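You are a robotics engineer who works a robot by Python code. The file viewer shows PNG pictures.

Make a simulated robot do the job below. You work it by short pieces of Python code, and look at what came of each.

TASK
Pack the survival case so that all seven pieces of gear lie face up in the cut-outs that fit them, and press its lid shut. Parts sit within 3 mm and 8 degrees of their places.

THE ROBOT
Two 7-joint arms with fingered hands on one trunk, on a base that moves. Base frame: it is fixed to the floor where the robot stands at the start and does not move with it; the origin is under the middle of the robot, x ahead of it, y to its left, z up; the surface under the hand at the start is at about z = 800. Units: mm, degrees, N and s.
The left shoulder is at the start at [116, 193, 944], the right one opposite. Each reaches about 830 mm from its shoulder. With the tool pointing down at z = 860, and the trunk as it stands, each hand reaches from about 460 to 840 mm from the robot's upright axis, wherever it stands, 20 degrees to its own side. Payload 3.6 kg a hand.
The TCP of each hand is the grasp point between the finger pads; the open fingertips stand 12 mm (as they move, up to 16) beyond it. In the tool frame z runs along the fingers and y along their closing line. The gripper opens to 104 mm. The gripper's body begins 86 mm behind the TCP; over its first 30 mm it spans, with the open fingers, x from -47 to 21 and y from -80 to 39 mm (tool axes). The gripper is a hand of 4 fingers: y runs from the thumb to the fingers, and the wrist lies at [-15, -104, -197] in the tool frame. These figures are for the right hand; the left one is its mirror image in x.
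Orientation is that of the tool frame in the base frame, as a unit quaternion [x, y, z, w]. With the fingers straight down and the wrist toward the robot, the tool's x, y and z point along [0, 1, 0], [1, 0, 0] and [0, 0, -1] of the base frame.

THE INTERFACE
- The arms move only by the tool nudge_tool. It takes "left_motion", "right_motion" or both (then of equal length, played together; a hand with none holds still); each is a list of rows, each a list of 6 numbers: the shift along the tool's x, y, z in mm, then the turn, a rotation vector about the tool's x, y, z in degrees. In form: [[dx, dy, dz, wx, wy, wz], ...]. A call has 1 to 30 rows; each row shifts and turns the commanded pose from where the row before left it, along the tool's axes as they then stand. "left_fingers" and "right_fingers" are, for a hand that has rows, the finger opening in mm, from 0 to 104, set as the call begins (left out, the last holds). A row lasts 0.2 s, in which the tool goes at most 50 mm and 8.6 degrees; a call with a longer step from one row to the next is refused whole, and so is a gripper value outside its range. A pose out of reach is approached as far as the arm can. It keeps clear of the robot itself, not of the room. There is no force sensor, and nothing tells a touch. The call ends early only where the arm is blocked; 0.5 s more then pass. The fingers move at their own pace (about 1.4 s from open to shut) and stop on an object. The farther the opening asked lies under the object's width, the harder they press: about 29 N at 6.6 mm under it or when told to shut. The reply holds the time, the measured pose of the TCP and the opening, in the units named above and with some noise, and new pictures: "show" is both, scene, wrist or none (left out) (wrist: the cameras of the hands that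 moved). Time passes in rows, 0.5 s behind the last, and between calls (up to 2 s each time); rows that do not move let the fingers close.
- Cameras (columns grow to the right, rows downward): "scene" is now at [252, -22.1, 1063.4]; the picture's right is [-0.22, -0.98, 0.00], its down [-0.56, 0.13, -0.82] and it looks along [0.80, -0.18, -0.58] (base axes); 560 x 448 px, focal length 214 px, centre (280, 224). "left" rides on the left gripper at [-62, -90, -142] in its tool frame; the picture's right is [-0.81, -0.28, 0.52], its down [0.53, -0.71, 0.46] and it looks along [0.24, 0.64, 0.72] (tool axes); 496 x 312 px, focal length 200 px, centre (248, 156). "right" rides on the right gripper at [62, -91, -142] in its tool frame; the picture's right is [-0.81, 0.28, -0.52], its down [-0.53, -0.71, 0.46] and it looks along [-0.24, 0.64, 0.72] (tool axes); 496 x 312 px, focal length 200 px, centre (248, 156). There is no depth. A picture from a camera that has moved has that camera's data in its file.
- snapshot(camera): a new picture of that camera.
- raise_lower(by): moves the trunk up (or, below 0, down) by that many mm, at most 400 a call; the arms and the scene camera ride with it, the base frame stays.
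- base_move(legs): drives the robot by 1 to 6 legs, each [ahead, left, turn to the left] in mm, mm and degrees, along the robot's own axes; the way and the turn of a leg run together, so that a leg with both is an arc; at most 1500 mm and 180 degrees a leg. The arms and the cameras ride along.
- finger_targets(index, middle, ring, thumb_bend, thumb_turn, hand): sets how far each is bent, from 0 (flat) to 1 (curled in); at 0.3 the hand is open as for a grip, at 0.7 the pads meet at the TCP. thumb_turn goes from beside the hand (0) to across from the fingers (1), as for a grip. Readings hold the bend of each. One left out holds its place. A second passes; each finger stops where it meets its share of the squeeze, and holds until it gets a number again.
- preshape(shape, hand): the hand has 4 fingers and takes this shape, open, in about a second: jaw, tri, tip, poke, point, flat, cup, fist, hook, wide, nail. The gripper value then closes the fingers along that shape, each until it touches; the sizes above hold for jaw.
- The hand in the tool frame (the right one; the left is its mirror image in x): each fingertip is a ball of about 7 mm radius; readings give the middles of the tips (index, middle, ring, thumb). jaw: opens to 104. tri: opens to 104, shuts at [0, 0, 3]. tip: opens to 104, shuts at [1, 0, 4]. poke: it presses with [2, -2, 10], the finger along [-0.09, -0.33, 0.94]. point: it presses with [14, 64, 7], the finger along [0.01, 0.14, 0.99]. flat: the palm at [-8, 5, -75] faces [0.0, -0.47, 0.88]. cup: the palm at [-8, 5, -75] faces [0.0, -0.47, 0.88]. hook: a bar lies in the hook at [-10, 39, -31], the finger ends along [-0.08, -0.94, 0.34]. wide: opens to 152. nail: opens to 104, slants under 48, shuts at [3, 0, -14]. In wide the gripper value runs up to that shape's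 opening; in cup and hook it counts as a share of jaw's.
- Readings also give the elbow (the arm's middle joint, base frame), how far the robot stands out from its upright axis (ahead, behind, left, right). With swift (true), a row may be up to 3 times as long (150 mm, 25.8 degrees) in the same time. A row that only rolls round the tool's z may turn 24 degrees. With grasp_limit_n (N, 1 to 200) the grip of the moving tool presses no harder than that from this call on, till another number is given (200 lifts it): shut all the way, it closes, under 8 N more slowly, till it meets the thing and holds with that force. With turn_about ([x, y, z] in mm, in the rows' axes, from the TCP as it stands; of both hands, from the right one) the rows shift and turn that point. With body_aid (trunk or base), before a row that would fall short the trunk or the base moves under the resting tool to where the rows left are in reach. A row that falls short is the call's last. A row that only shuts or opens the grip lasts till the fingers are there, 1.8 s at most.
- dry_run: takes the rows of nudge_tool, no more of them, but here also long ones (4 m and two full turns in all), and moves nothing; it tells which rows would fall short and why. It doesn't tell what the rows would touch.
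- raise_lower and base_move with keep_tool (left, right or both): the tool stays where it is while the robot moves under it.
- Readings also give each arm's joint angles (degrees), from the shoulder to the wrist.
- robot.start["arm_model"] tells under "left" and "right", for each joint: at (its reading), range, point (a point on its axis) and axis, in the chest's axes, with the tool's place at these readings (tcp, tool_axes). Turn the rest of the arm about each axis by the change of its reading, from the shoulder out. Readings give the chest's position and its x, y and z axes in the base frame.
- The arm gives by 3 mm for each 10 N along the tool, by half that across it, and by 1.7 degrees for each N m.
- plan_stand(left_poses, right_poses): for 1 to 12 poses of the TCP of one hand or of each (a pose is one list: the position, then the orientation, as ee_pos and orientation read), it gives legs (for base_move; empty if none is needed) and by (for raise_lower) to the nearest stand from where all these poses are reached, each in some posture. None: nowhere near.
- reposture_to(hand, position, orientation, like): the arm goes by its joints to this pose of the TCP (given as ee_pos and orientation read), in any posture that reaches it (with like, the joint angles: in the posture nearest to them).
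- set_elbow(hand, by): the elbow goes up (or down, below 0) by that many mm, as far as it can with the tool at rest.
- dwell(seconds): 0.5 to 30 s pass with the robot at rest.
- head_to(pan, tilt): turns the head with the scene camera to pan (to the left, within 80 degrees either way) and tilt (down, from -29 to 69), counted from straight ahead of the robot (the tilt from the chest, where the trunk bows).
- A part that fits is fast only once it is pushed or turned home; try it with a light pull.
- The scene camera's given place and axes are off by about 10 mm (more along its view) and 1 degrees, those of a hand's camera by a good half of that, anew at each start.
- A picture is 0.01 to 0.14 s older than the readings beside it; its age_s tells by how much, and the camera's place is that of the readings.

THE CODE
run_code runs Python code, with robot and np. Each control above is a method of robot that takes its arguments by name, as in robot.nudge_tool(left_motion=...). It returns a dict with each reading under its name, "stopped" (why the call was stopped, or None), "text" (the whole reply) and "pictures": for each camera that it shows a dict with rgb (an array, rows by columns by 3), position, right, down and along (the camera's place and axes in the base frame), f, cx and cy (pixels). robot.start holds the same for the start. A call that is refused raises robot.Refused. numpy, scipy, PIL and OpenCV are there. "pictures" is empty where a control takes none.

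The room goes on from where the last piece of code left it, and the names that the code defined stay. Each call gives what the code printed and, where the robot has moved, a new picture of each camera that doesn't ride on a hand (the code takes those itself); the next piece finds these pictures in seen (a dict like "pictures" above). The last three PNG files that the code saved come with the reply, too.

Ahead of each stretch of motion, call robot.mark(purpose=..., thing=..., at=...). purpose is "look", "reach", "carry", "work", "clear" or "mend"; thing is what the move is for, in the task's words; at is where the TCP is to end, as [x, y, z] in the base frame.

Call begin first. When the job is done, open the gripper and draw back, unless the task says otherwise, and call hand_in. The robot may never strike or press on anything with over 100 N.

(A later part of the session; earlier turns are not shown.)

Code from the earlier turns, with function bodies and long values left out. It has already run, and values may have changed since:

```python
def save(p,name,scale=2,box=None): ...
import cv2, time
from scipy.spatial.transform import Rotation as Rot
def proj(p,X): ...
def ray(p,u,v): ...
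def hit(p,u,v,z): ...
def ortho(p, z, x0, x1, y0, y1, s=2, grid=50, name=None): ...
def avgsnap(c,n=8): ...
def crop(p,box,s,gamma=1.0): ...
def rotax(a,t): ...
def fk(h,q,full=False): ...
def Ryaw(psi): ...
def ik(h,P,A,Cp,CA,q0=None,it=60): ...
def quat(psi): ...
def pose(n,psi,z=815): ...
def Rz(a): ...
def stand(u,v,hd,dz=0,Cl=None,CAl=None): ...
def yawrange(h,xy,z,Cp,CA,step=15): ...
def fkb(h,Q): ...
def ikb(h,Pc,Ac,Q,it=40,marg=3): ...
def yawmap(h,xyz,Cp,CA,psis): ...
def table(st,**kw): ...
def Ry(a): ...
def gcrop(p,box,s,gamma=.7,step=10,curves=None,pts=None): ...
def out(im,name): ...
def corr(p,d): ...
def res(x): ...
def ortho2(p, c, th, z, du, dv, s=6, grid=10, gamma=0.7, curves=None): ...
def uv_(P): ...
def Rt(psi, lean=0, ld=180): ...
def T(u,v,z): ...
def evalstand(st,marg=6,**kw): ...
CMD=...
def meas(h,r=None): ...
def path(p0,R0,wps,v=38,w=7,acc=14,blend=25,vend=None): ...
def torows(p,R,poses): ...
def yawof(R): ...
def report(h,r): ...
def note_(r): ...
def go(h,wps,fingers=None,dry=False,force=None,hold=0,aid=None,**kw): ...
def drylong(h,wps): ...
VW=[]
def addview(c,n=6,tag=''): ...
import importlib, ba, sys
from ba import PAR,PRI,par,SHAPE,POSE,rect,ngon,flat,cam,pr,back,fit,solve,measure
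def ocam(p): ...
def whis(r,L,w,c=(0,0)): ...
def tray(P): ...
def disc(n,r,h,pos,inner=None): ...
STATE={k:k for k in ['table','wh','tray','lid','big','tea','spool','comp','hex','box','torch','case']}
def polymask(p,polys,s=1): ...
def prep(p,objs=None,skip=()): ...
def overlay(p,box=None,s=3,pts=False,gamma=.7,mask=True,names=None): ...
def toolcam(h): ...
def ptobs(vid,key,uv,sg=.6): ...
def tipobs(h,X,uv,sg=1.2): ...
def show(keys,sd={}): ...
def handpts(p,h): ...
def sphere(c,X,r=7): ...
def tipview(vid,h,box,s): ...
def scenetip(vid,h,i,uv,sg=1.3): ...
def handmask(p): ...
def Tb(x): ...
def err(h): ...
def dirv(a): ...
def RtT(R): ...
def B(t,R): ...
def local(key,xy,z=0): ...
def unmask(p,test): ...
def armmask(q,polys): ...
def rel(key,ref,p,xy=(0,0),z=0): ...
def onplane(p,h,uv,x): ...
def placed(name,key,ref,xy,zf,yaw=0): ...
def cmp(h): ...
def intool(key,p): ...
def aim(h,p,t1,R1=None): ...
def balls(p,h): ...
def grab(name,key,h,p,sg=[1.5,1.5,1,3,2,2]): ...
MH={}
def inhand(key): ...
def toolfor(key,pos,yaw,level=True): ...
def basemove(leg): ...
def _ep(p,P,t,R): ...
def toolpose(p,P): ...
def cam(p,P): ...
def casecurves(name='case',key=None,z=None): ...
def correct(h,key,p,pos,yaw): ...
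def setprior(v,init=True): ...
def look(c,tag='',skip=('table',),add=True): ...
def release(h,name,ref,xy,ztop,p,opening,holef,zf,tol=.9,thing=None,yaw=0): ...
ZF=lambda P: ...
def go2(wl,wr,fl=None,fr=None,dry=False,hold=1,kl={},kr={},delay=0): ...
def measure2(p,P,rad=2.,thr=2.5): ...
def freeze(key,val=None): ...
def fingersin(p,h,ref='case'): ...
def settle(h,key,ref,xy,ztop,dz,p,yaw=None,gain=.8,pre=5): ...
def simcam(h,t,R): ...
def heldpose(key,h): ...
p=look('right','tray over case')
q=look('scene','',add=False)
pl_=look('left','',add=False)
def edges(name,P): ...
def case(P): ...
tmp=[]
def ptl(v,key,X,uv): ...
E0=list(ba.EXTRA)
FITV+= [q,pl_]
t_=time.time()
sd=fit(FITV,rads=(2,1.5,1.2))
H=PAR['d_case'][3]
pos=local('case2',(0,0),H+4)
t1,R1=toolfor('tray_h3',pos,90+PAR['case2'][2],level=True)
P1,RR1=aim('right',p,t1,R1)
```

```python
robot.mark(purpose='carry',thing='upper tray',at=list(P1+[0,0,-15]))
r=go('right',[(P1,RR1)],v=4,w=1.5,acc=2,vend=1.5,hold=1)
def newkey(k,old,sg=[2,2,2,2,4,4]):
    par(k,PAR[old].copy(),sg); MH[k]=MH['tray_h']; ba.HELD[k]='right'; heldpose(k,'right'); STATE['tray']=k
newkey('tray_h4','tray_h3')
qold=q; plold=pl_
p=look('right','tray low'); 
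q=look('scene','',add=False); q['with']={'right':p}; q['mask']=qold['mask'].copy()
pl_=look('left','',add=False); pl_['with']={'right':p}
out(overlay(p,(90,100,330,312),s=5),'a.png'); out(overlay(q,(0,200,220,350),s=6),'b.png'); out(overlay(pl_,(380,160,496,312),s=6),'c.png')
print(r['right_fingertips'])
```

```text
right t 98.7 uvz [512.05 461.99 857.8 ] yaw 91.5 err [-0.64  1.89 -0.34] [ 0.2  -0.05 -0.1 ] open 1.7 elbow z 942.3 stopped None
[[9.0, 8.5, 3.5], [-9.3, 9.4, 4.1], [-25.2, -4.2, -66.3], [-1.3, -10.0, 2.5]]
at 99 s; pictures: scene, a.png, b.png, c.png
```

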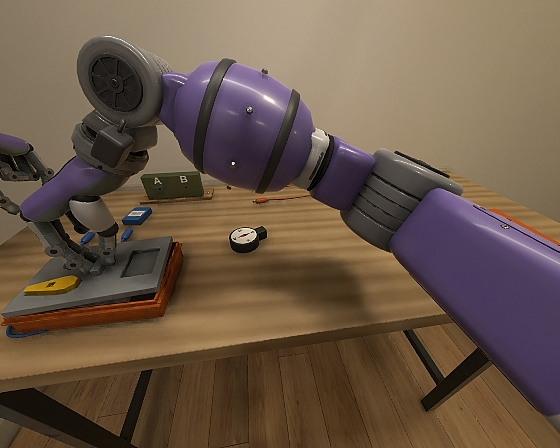

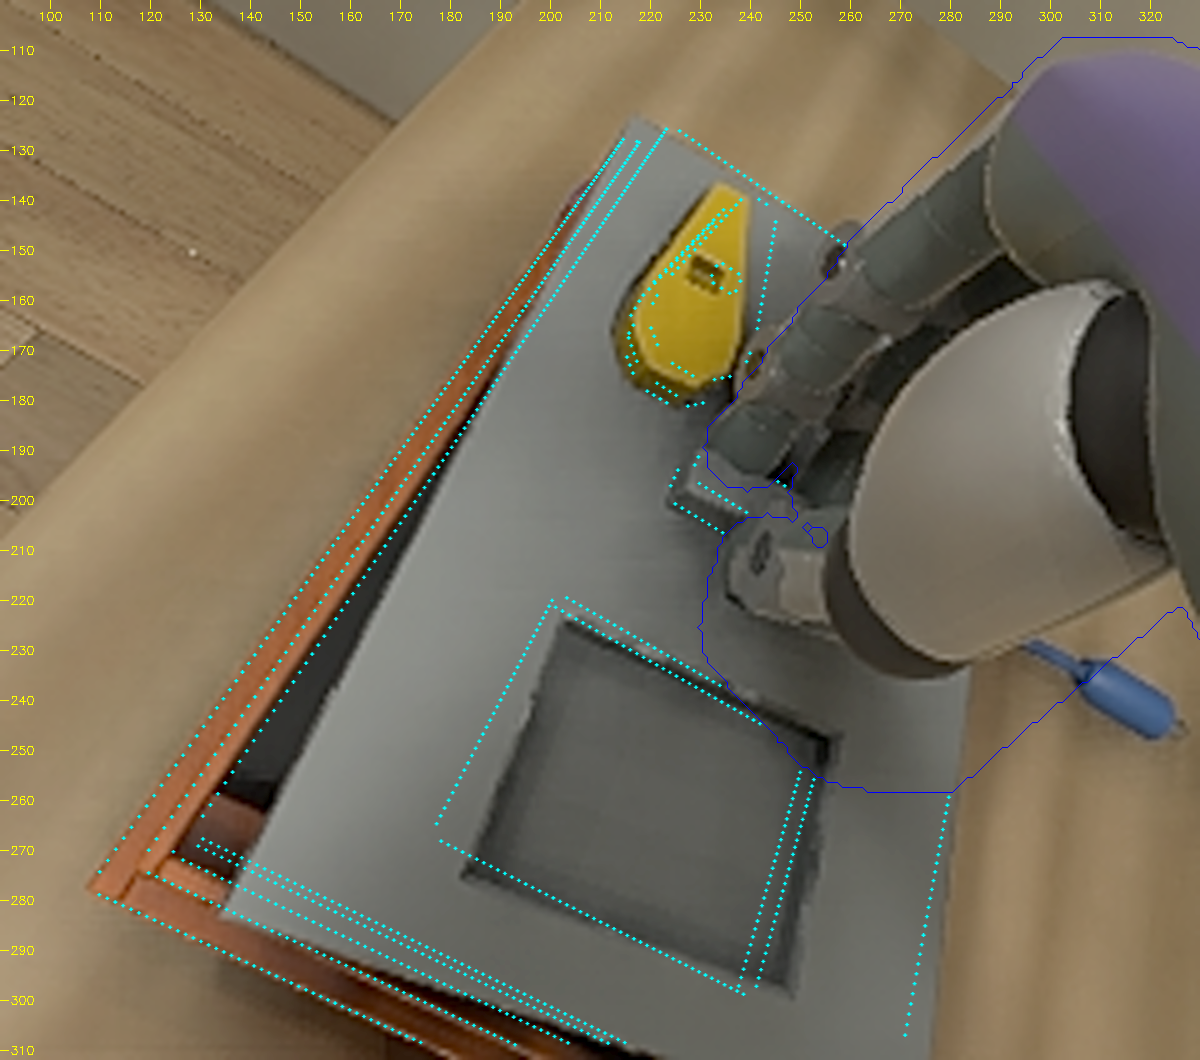

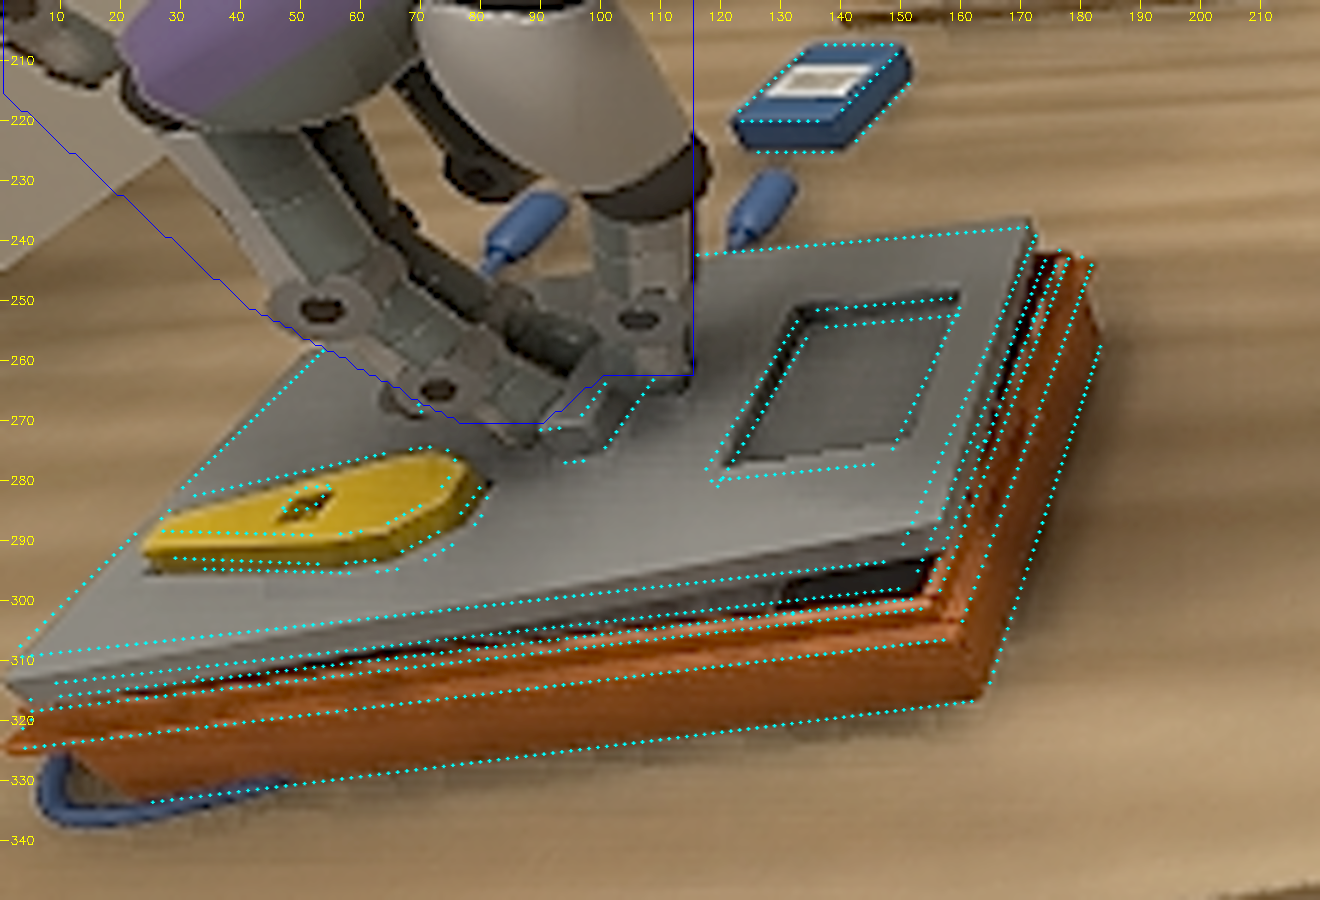

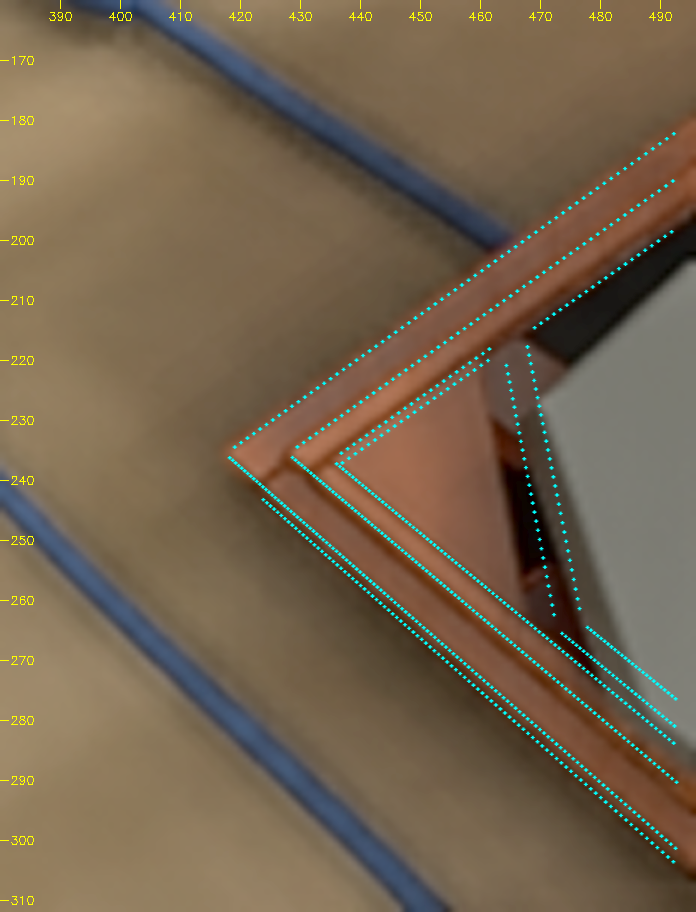

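```python
a_,b_,ch,Ht,dep=PAR['d_tray']; x0,y0,ha,hb=PAR['d_tbx']
tmp.clear()
k='tray_h4'
ptl(p,k,[a_,b_,Ht],[217,123]); ptl(p,k,[-a_,b_,Ht],[134.5,283])
ptl(p,k,[x0+ha,y0+hb,Ht],[203,223.5]); ptl(p,k,[x0-ha,y0+hb,Ht],[182.5,275.5]); ptl(p,k,[x0-ha,y0-hb,Ht],[248.5,299]); ptl(p,k,[x0+ha,y0-hb,Ht],[258,247])
ptl(q,k,[-a_,b_,Ht],[157,286.5]); ptl(q,k,[-a_,-b_,Ht],[171.5,236.5]); ptl(q,k,[a_,b_,Ht],[1,313.5])
ptl(pl_,k,[a_-ch,-b_,Ht],[470,227])
old=ba.EXTRA[:]; 
EX=EXTRA; n0=len(EXTRA); EXTRA.extend(tmp)
PRI[k]=(PRI[k][0],np.array([4,4,4,8,8,8.]))
sd=solve([],free=[k],it=5); del EXTRA[n0:]
print([np.round(f(PAR),1) for f in tmp]); show([k],sd); rel(k,'case2',p,(0,0),H)
s1=robot.snapshot(camera='right')['pictures']['right']['rgb'].astype(float)
print(np.abs(gaussian_filter(s1-p['f32'],(1,1,0))).max())
out(overlay(p,(90,100,330,312),s=5),'a.png'); out(overlay(q,(0,200,220,350),s=6),'b.png'); out(overlay(pl_,(380,160,496,312),s=6),'c.png')
```

```text
Traceback (most recent call last):
  File "code95", line 9, in <module>
    EX=EXTRA; n0=len(EXTRA); EXTRA.extend(tmp)
       ^^^^^
NameError: name 'EXTRA' is not defined
at 99 s; pictures: none, as the robot has not moved
```

```python
def initfit(k,sg=[4,4,4,8,8,8.]):
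    n0=len(ba.EXTRA); ba.EXTRA.extend(tmp)
    PRI[k]=(PRI[k][0],np.array(sg,float))
    try: sd=solve([],free=[k],it=6)
    finally: del ba.EXTRA[n0:]
    print([np.round(f(PAR),1) for f in tmp]); show([k],sd); return sd
initfit(k); rel(k,'case2',p,(0,0),H)
s1=robot.snapshot(camera='right')['pictures']['right']['rgb'].astype(float)
print(np.abs(gaussian_filter(s1-p['f32'],(1,1,0))).max())
out(overlay(p,(90,100,330,312),s=5),'a.png'); out(overlay(q,(0,200,220,350),s=6),'b.png'); out(overlay(pl_,(380,160,496,312),s=6),'c.png')
```

```text
[array([0.7, 0.6]), array([ 0.9, -1.6]), array([0.7, 0.4]), array([1. , 0.8]), array([-0.3,  0.9]), array([-0.3,  1.7]), array([-0.8,  1.3]), array([ 0.2, -0.6]), array([-0.4,  0.3]), array([1.1, 0.9])]
tray_h4   [-0.82 -0.25 22.27  3.23 -0.62  1.64] +- [0.26 0.27 0.44 0.17 0.66 0.51]
offset in case2 frame [0.22 0.31 2.65] yaw 95.54 tilt [ 1.01 -0.64]
Traceback (most recent call last):
  File "code96", line 9, in <module>
    print(np.abs(gaussian_filter(s1-p['f32'],(1,1,0))).max())
                 ^^^^^^^^^^^^^^^
NameError: name 'gaussian_filter' is not defined
at 99 s; pictures: none, as the robot has not moved
```

```python
from scipy.ndimage import gaussian_filter
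print(np.abs(gaussian_filter(s1-p['f32'],(1,1,0))).max())
q['mask']=polymask(q,[[(0,0),(560,0),(560,448),(400,260),(170,160),(125,160),(118,266),(100,264),(90,276),(62,270),(0,215)]])
FITV.extend([q,pl_])
sd=fit([p,q,pl_],free=[k,'v%d'%p['id'],'v%d'%pl_['id']],rads=(3,2,1.5)); show([k],sd); rel(k,'case2',p,(0,0),H)
print(PAR['d_hd'])
out(overlay(p,(90,100,330,312),s=5),'a.png'); out(overlay(q,(0,200,220,350),s=6),'b.png'); out(gcrop(p,(210,165,280,235),14,.6,10),'c.png')
```

```text
6.483323760061664
tray_h4   [-0.21  0.22 22.72  3.69 -0.79  1.07] +- [0.07 0.06 0.13 0.06 0.11 0.11]
offset in case2 frame [0.34 0.79 2.75] yaw 95.81 tilt [ 0.96 -1.08]
[-0.18  0.01  4.51 17.22 10.38]
at 99 s; pictures: a.png, b.png, c.png
```

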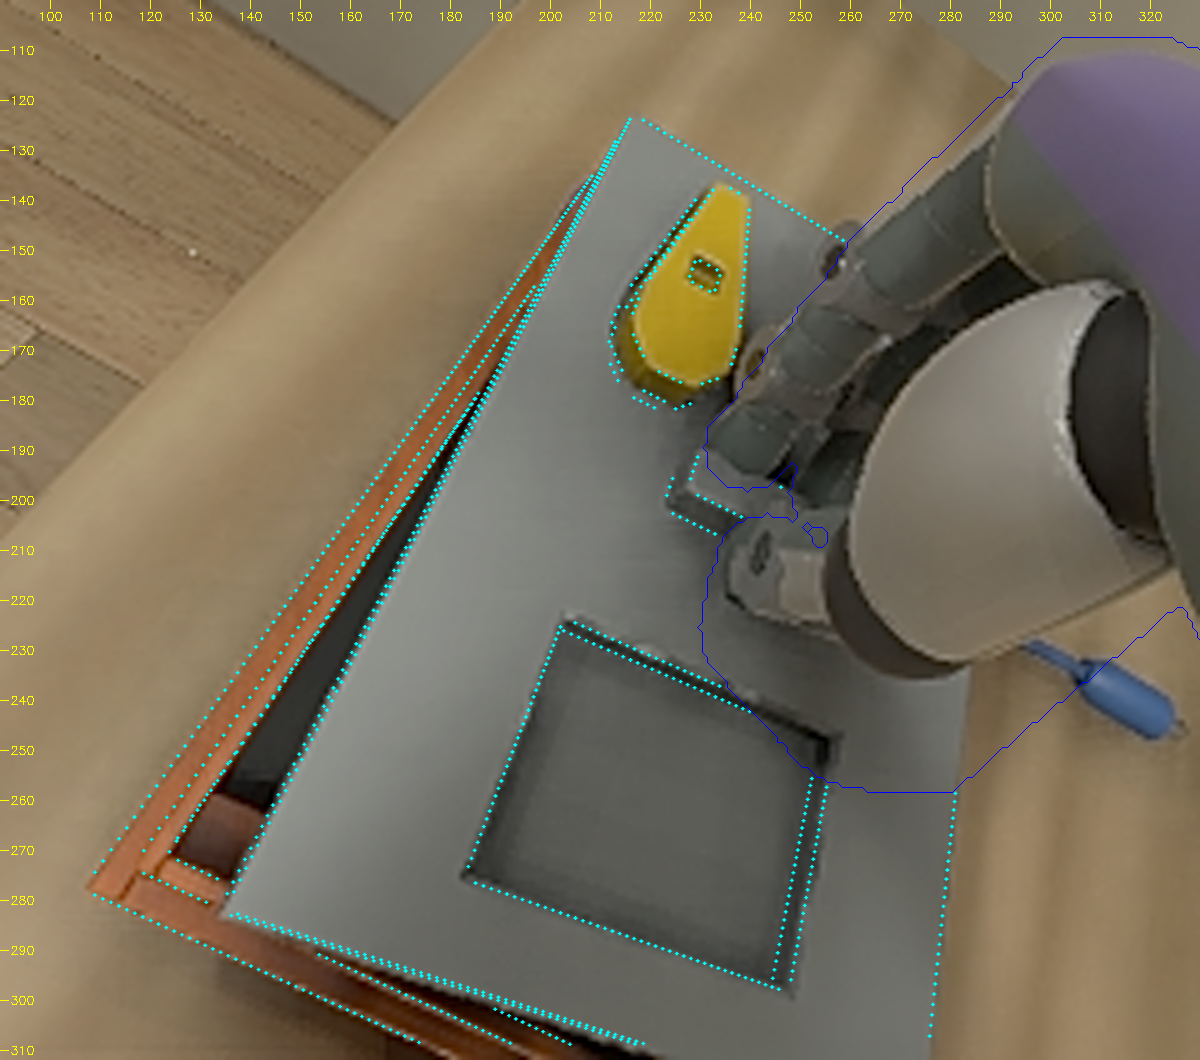

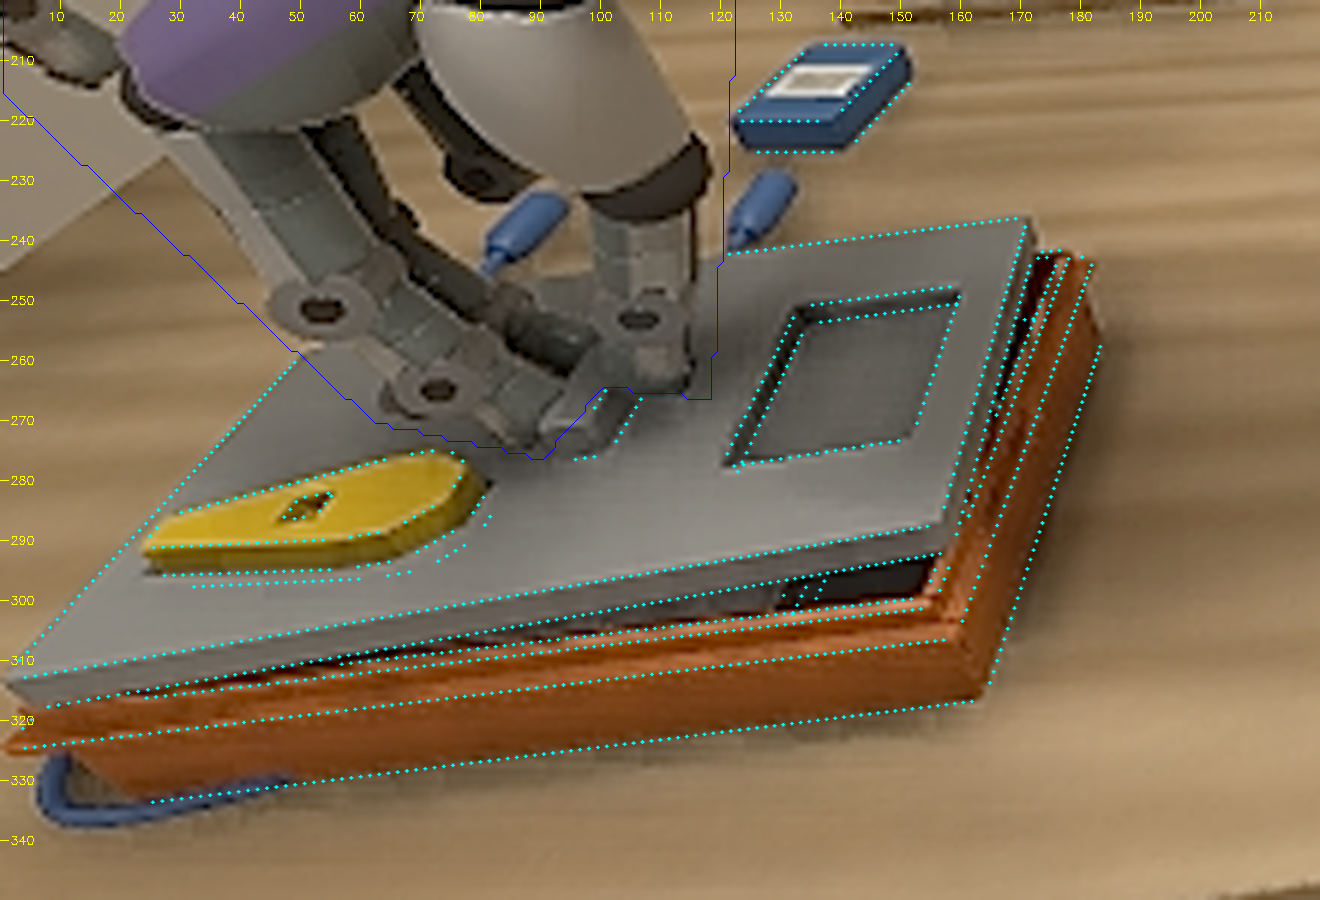

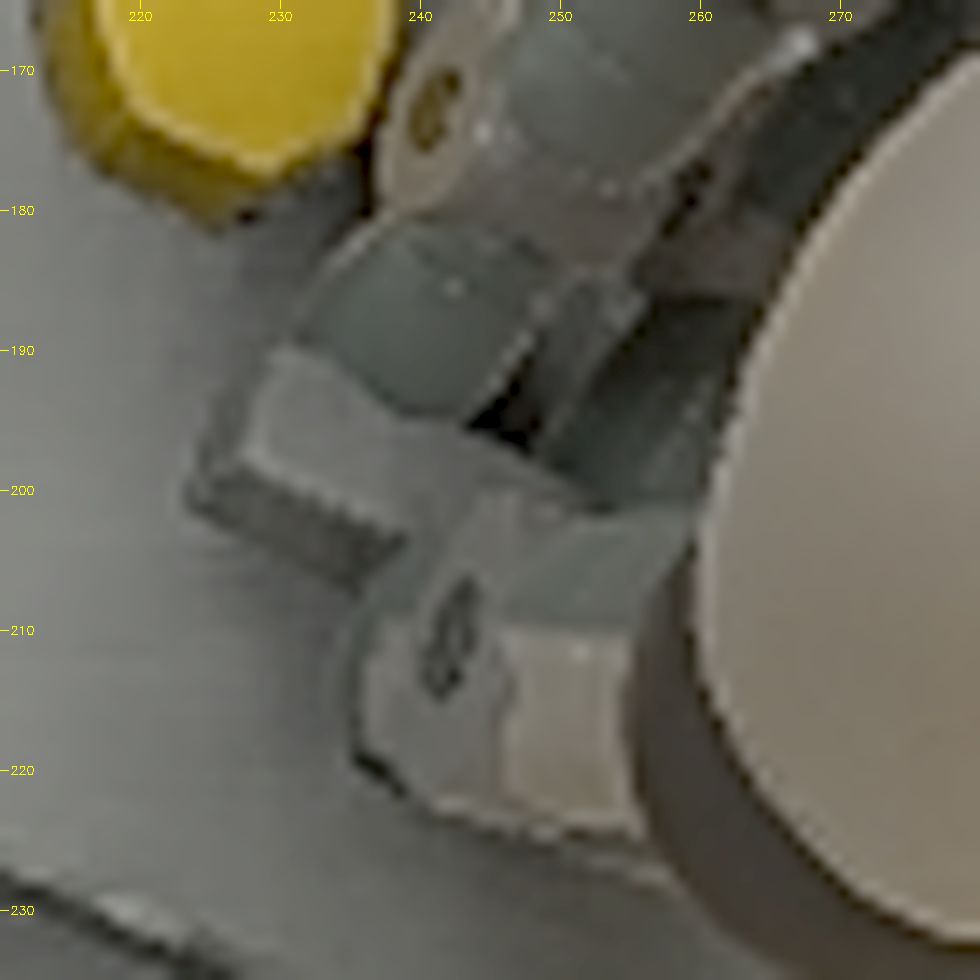

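```python
def quickfit(old,new,tag='',scene=True,rads=(6,4,3,2,1.5),add=False):
    newkey(new,old,[3,3,3,5,5,5])
    p=look('right',tag,add=add); vs=[p]
    if scene:
        q2=look('scene','',add=False); q2['with']={'right':p}; q2['mask']=q['mask'].copy(); vs.append(q2)
    fit(vs,free=[new,'v%d'%p['id']],rads=rads); print(new,PAR[new]); rel(new,'case2',p,(0,0),H)
    return vs
ims=[]
prev='tray_h4'
for i in range(2):
    r=note_(robot.dwell(seconds=0.5)); print(r['time_s'],r['right_opening'],r['right_fingertips'],r['right_bend'])
    vs=quickfit(prev,'tray_d%d'%i); prev='tray_d%d'%i
    ims.append(overlay(vs[0],(90,100,330,312),s=3))
out(np.hstack(ims),'a.png')
```

```text
99.2 1.7 [[9.0, 8.5, 3.5], [-9.3, 9.4, 4.1], [-25.2, -4.2, -66.3], [-1.3, -10.0, 2.5]] [0.69, 0.68, 1.0, 0.69, 1.0]
tray_d0 [ 0.37 -0.06 21.96  4.39 -0.32  1.09]
offset in case2 frame [-0.65  0.34  3.63] yaw 96.56 tilt [ 1.33 -1.13]
99.7 1.7 [[9.0, 8.5, 3.5], [-9.3, 9.4, 4.1], [-25.2, -4.2, -66.3], [-1.3, -10.0, 2.5]] [0.69, 0.68, 1.0, 0.69, 1.0]
tray_d1 [ 0.5  -0.11 21.94  4.21 -0.32  1.14]
offset in case2 frame [-0.72  0.31  3.7 ] yaw 96.38 tilt [ 1.34 -1.08]
at 100 s; pictures: scene, a.png
```

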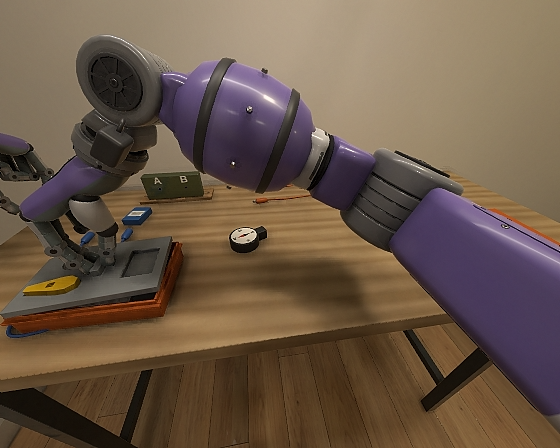

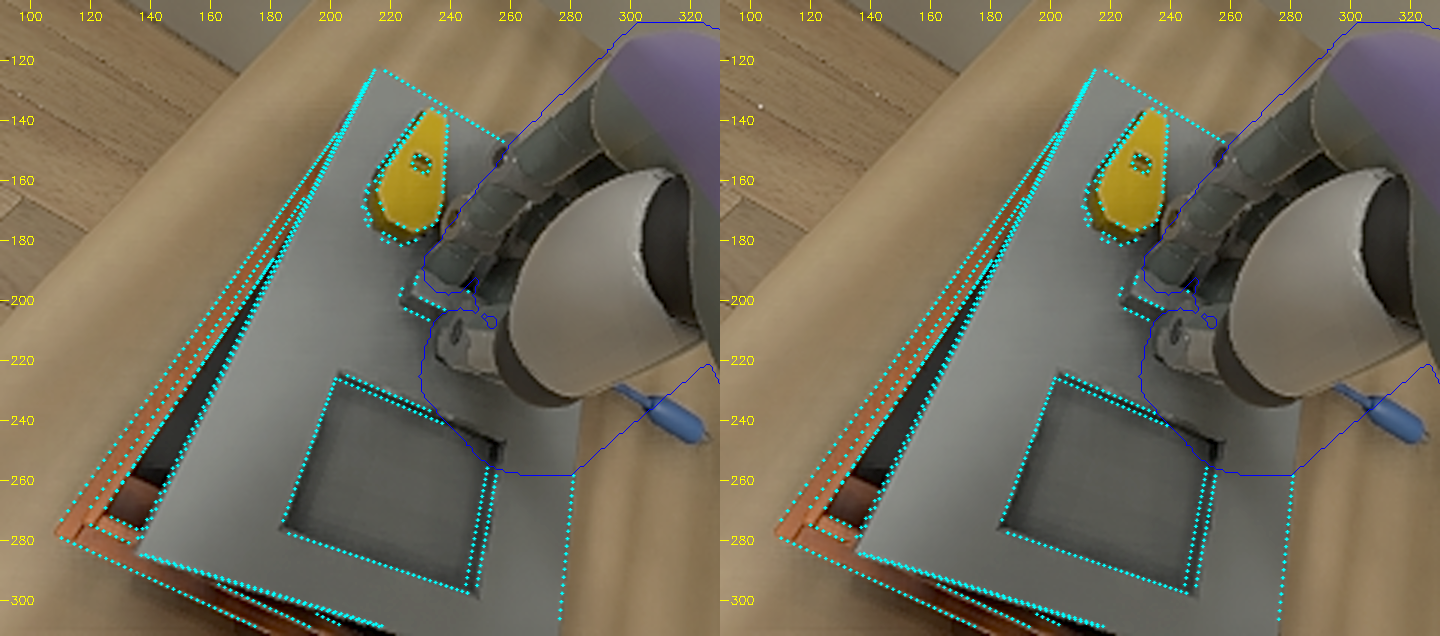

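```python
p4,q4,l4=p,q,pl_
p5,q5=vs
l5=look('left','',add=False); l5['with']={'right':p5}
print(np.abs(gaussian_filter(p4['f32']-p5['f32'],(1,1,0))).max(),np.abs(gaussian_filter(l4['f32']-l5['f32'],(1,1,0))).max())
k='tray_d1'; PAR[k][:]=PAR['tray_h4']
fit([p5,q5,l5],free=[k,'v%d'%p5['id'],'v%d'%l5['id']],rads=(2.5,2,1.5)); show([k,'v%d'%p5['id'],'v%d'%p4['id'],'v%d'%l5['id'],'v%d'%l4['id']]); rel(k,'case2',p5,(0,0),H)
out(overlay(p5,(90,100,330,312),s=5),'a.png'); out(overlay(q5,(0,200,220,350),s=6),'b.png'); out(np.hstack([overlay(l4,(400,170,496,312),s=6),overlay(l5,(400,170,496,312),s=6)]),'c.png')
```

```text
50.63555 68.33985
tray_d1   [ 0.08  0.19 22.66  4.21 -0.49  0.97] +- None
v80       [ 0.53 -0.07  0.41 -0.17  0.23  0.02] +- None
v75       [ 0.96 -0.11  0.05 -0.2   0.22 -0.02] +- None
v82       [ 0.53  0.06  0.71  0.41  0.51 -0.1 ] +- None
v77       [ 0.53  0.07  0.6   0.4   0.49 -0.11] +- None
offset in case2 frame [-0.27  0.7   3.26] yaw 96.36 tilt [ 1.25 -1.16]
at 100 s; pictures: a.png, b.png, c.png
```

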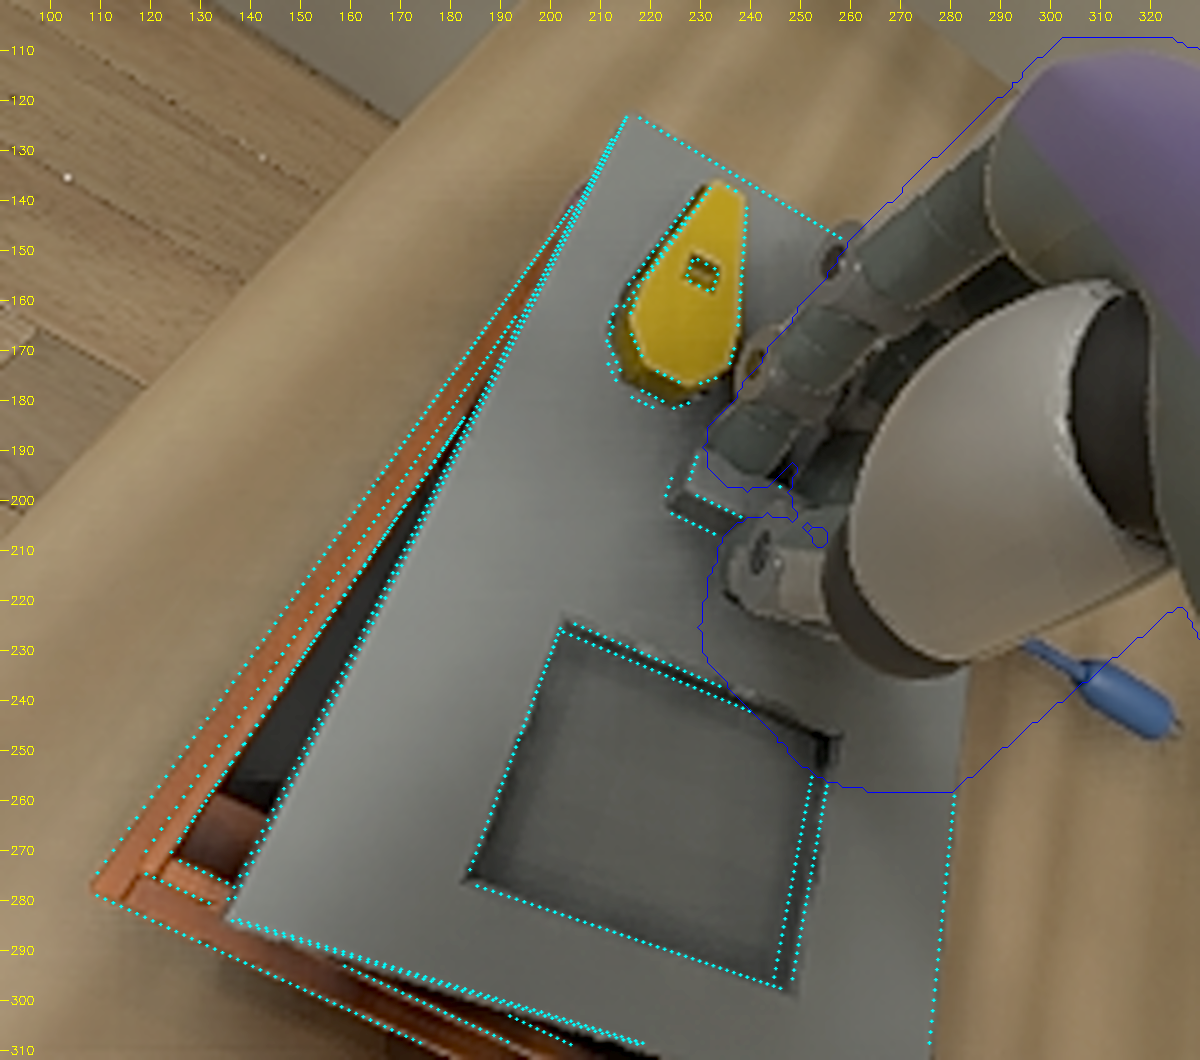

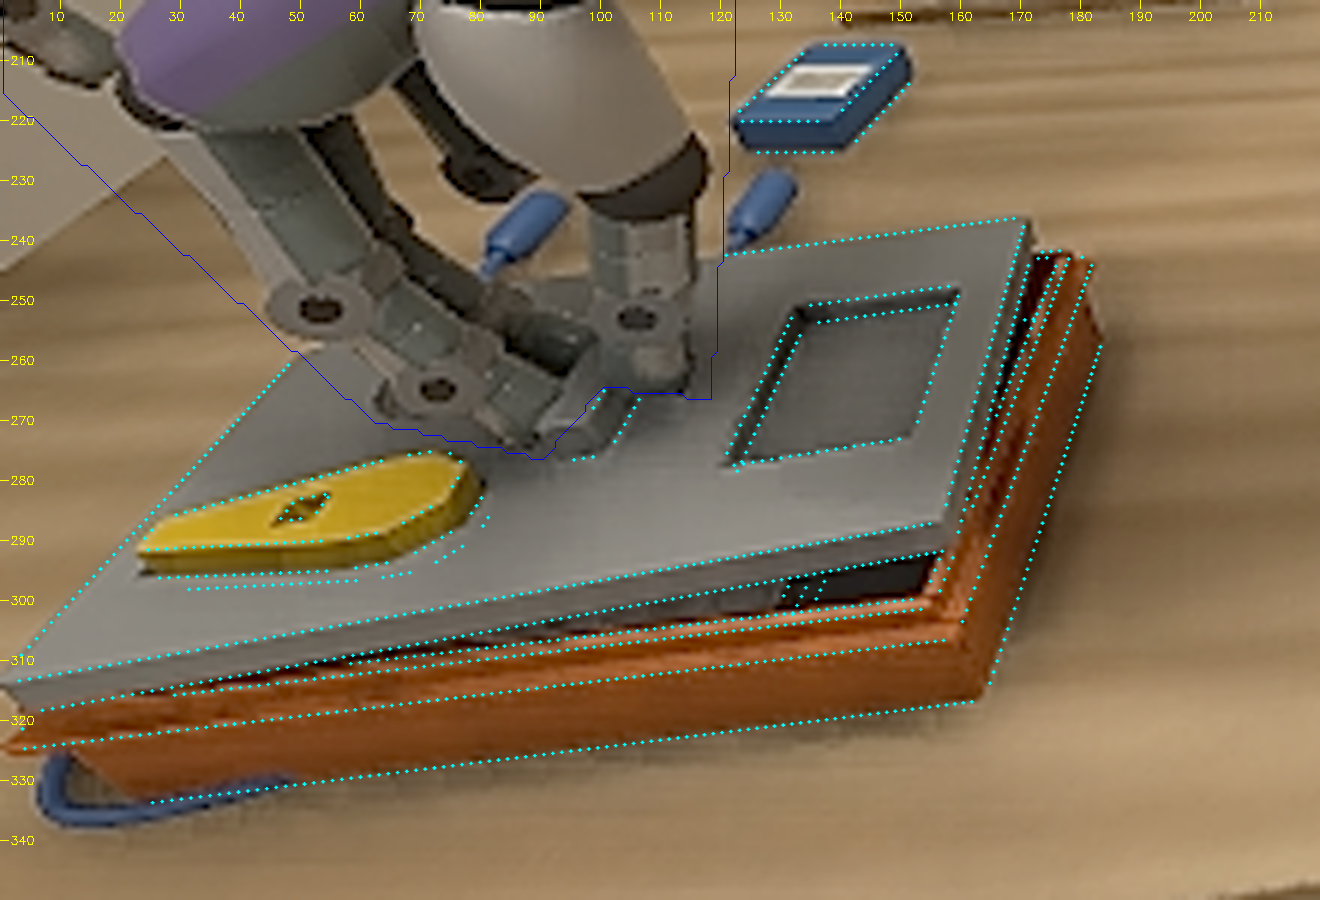

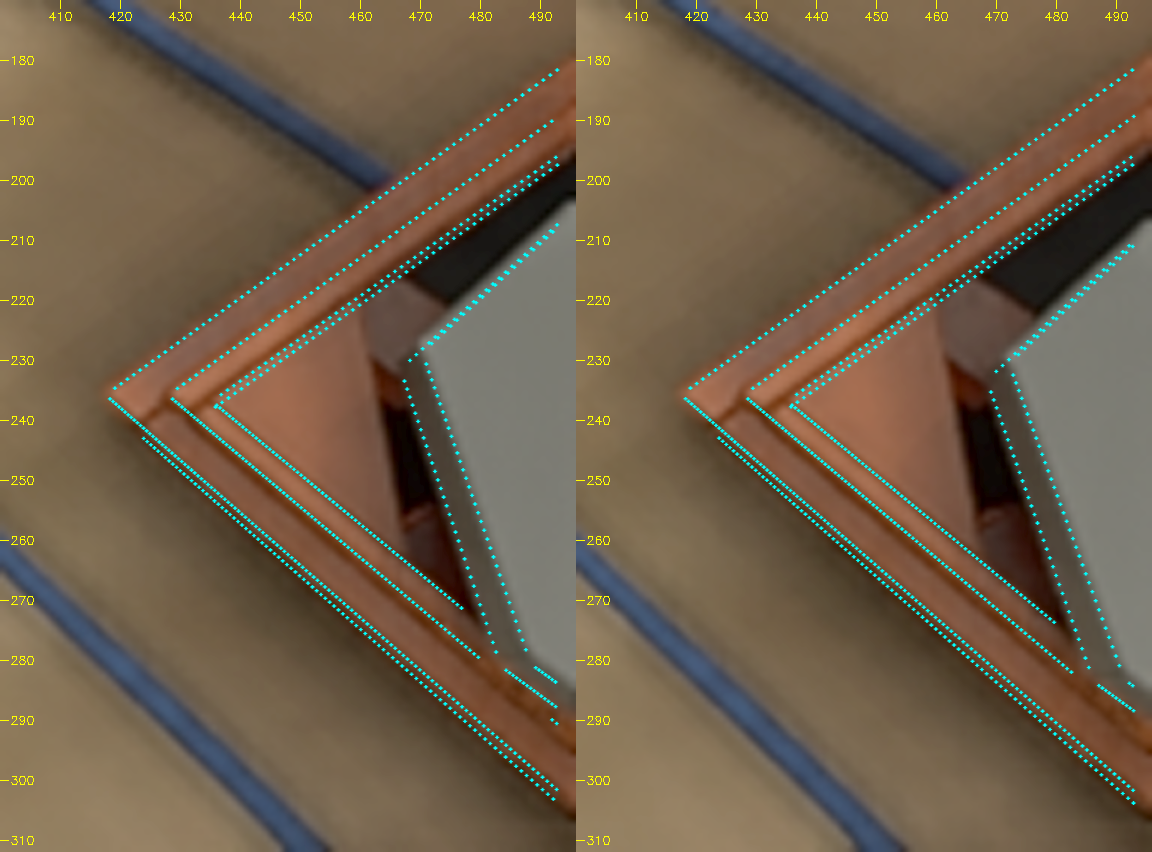

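```python
pos=local('case2',(0,0),H+3.2)
t1,R1=toolfor('tray_d1',pos,90+PAR['case2'][2],level=True)
P1,RR1=aim('right',p5,t1,R1)
print(uv_(CMD['right'][0]),yawof(CMD['right'][1]),'->',uv_(P1),yawof(RR1),np.degrees(Rot.from_matrix(RR1@CMD['right'][1].T).as_rotvec()))
r=go('right',[(P1,RR1)],v=4,w=1.2,acc=1.2,vend=1.0,hold=4); print(r['right_fingertips'])
def three(old,new,tag=''):
    newkey(new,old,[3,3,3,5,5,5])
    p=look('right',tag,add=False)
    q2=look('scene','',add=False); q2['with']={'right':p}; q2['mask']=q4['mask'].copy()
    l2=look('left','',add=False); l2['with']={'right':p}
    return p,q2,l2
def draw3(p,q,l):
    out(overlay(p,(90,100,330,312),s=5),'a.png'); out(overlay(q,(0,200,220,350),s=6),'b.png'); out(overlay(l,(400,170,496,312),s=7),'c.png')
p6,q6,l6=three('tray_d1','tray_h6'); draw3(p6,q6,l6)
```

```text
[512.69 460.09 858.14] 91.5923212320577 -> [512.41 459.82 858.11] 85.24918319477317 [-1.58 -0.64 -6.37]
right t 102.4 uvz [512.57 461.76 857.3 ] yaw 85.1 err [ 0.16  1.94 -0.81] [ 0.43 -0.12 -0.13] open 2.9 elbow z 948.8 stopped None
[[7.4, 9.3, 3.6], [-9.3, 9.4, 4.1], [-25.2, -4.2, -66.3], [-1.3, -10.0, 2.5]]
at 102 s; pictures: scene, a.png, b.png, c.png
```

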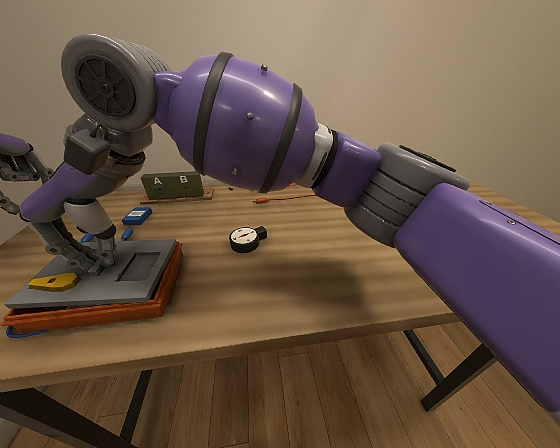

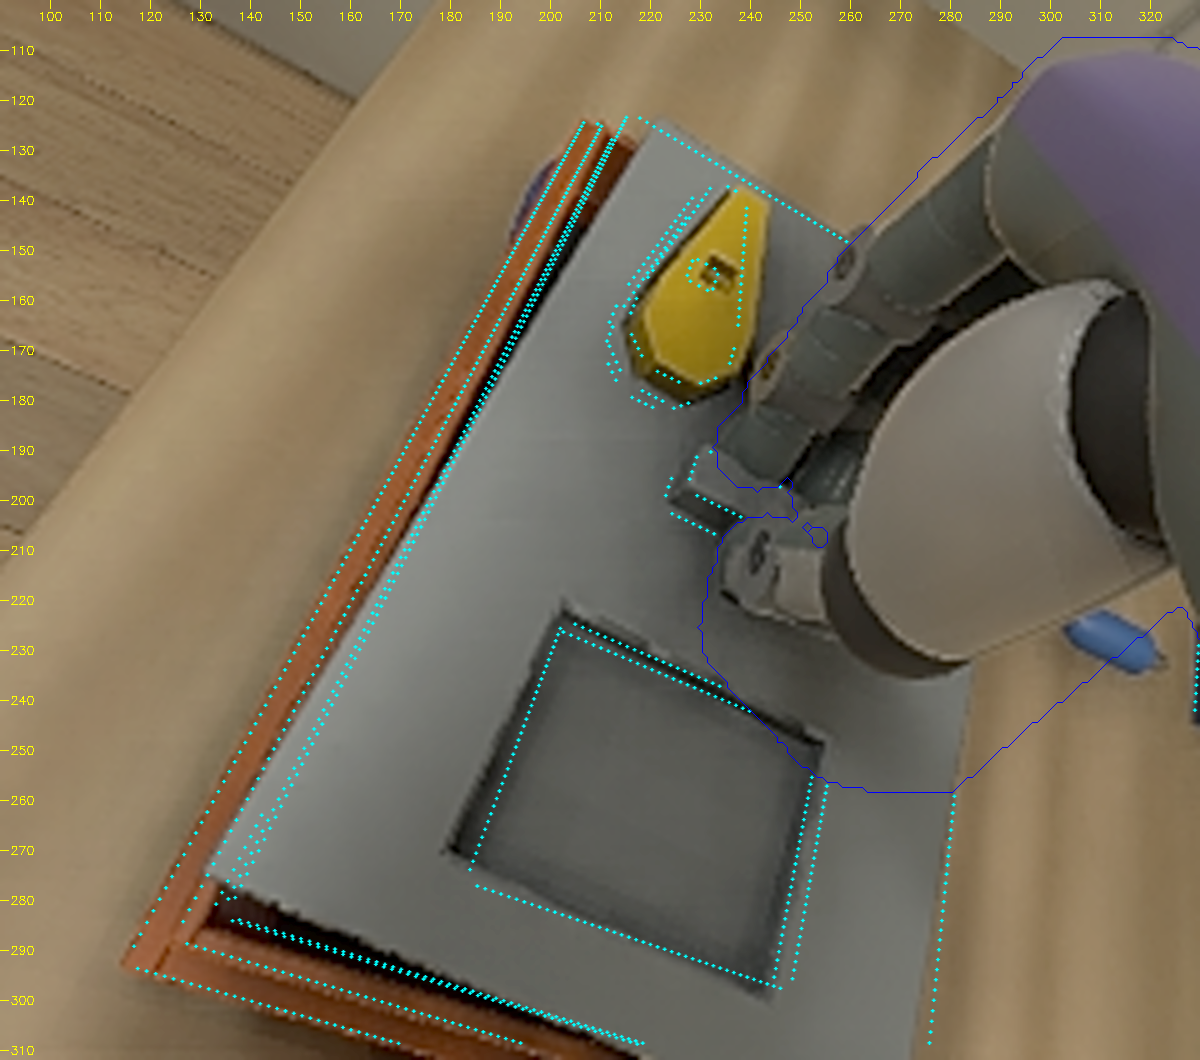

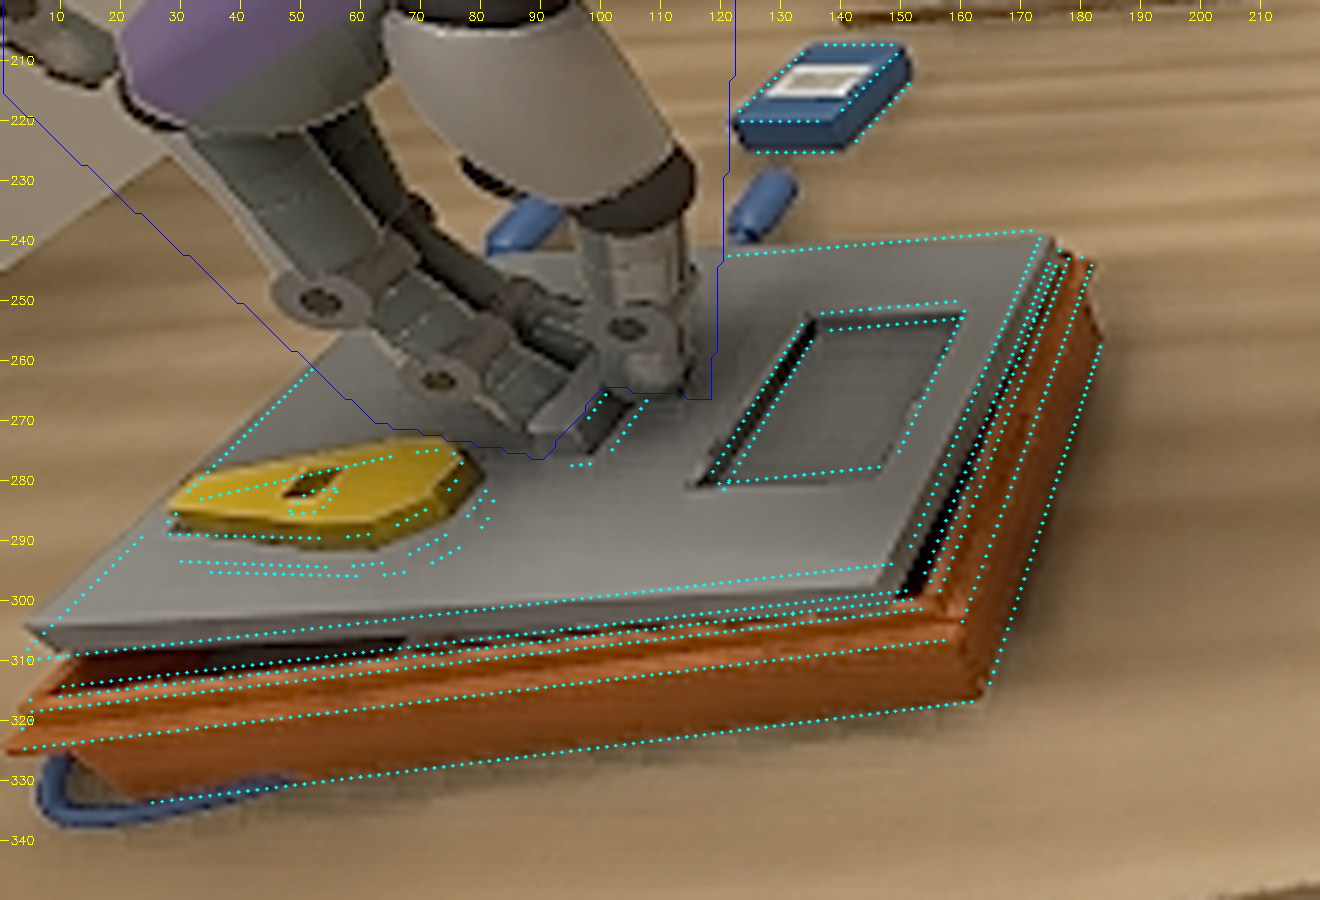

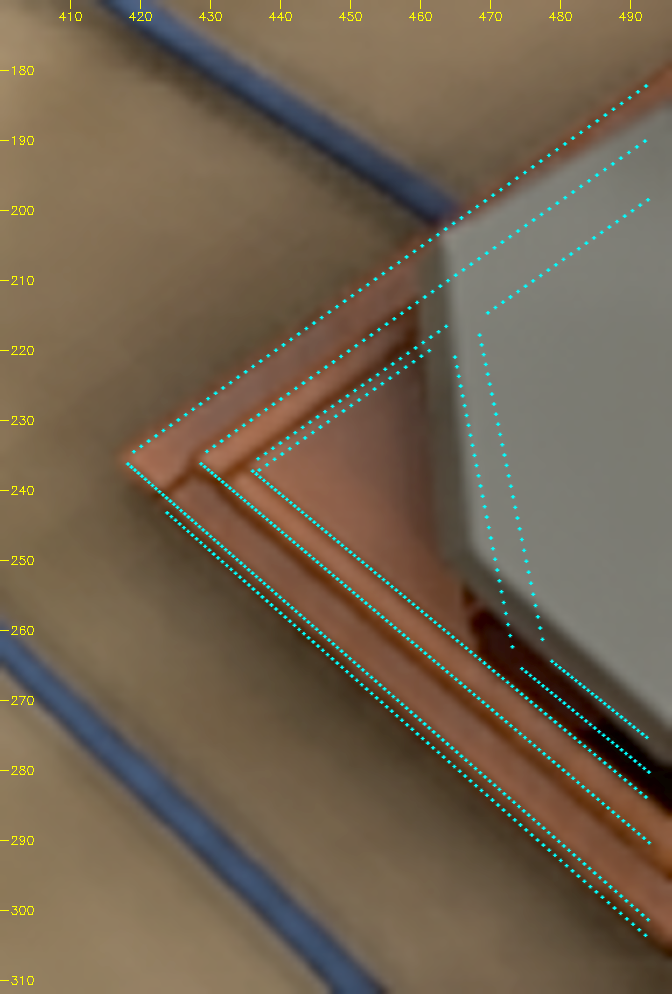

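```python
ims=[gcrop(p6,(100,110,290,312),2,.7,20)]; sq=[]
for dt in (0.6,0.7,0.6,0.8):
    r=note_(robot.dwell(seconds=dt)); print(r['time_s'],r['right_opening'],r['right_fingertips'])
    s=robot.snapshot(camera='right')['pictures']['right']; sq.append(s); print(s.get('age_s'))
    ims.append(gcrop(s,(100,110,290,312),2,.7,20))
out(np.hstack(ims),'a.png')
```

```text
103.0 2.9 [[7.4, 9.3, 3.6], [-9.3, 9.4, 4.1], [-25.2, -4.2, -66.3], [-1.3, -10.0, 2.5]]
0.114
103.7 2.9 [[7.4, 9.3, 3.6], [-9.3, 9.4, 4.1], [-25.2, -4.2, -66.3], [-1.3, -10.0, 2.5]]
0.114
104.3 2.9 [[7.4, 9.3, 3.6], [-9.3, 9.4, 4.1], [-25.2, -4.2, -66.3], [-1.3, -10.0, 2.5]]
0.114
105.1 2.9 [[7.4, 9.3, 3.6], [-9.3, 9.4, 4.1], [-25.2, -4.2, -66.3], [-1.3, -10.0, 2.5]]
0.114
at 105 s; pictures: scene, a.png
```

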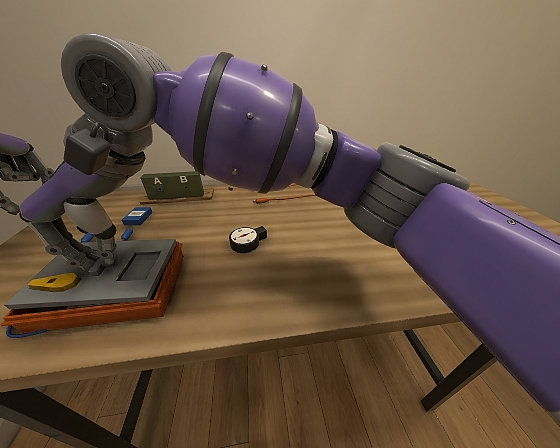

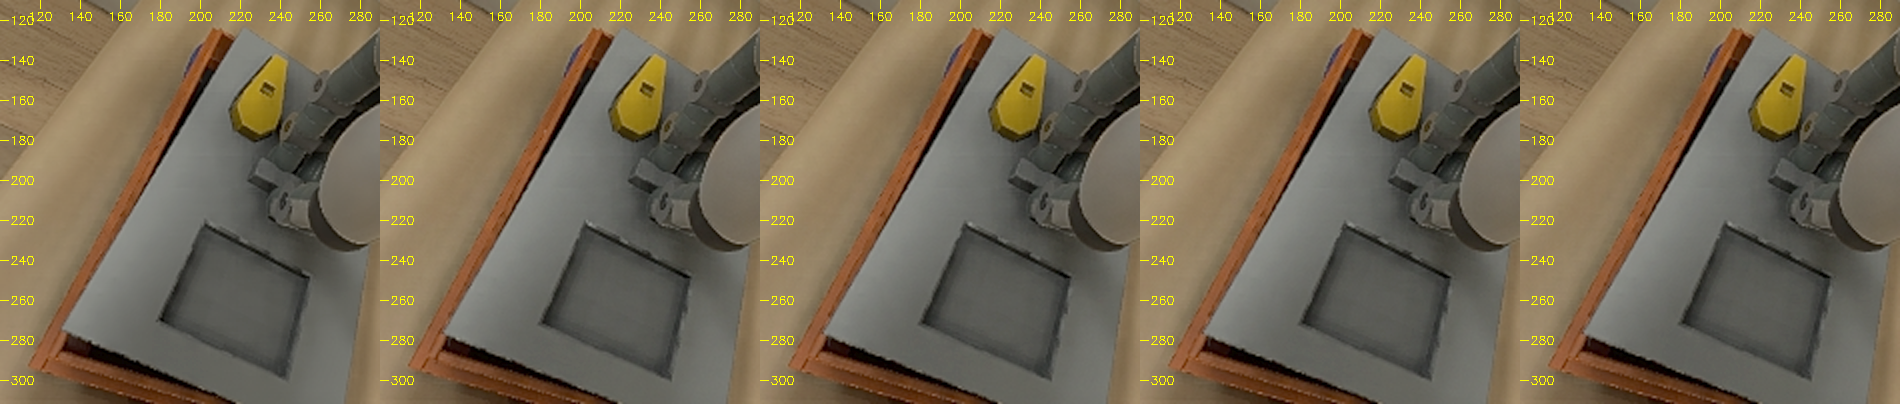

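```python
p7,q7,l7=three('tray_d1','tray_h7'); k='tray_h7'
out(np.hstack([gcrop(p7,(110,110,280,312),5,.7,10),gcrop(l7,(420,170,496,312),5,.7,10).repeat(1,0)[:1010].copy() if False else cv2.copyMakeBorder(gcrop(l7,(420,170,496,312),7,.7,10),0,1010-994,0,0,0)]),'a.png'); out(gcrop(q7,(0,220,200,350),7,.7,10),'b.png')
```

```text
at 105 s; pictures: a.png, b.png
```

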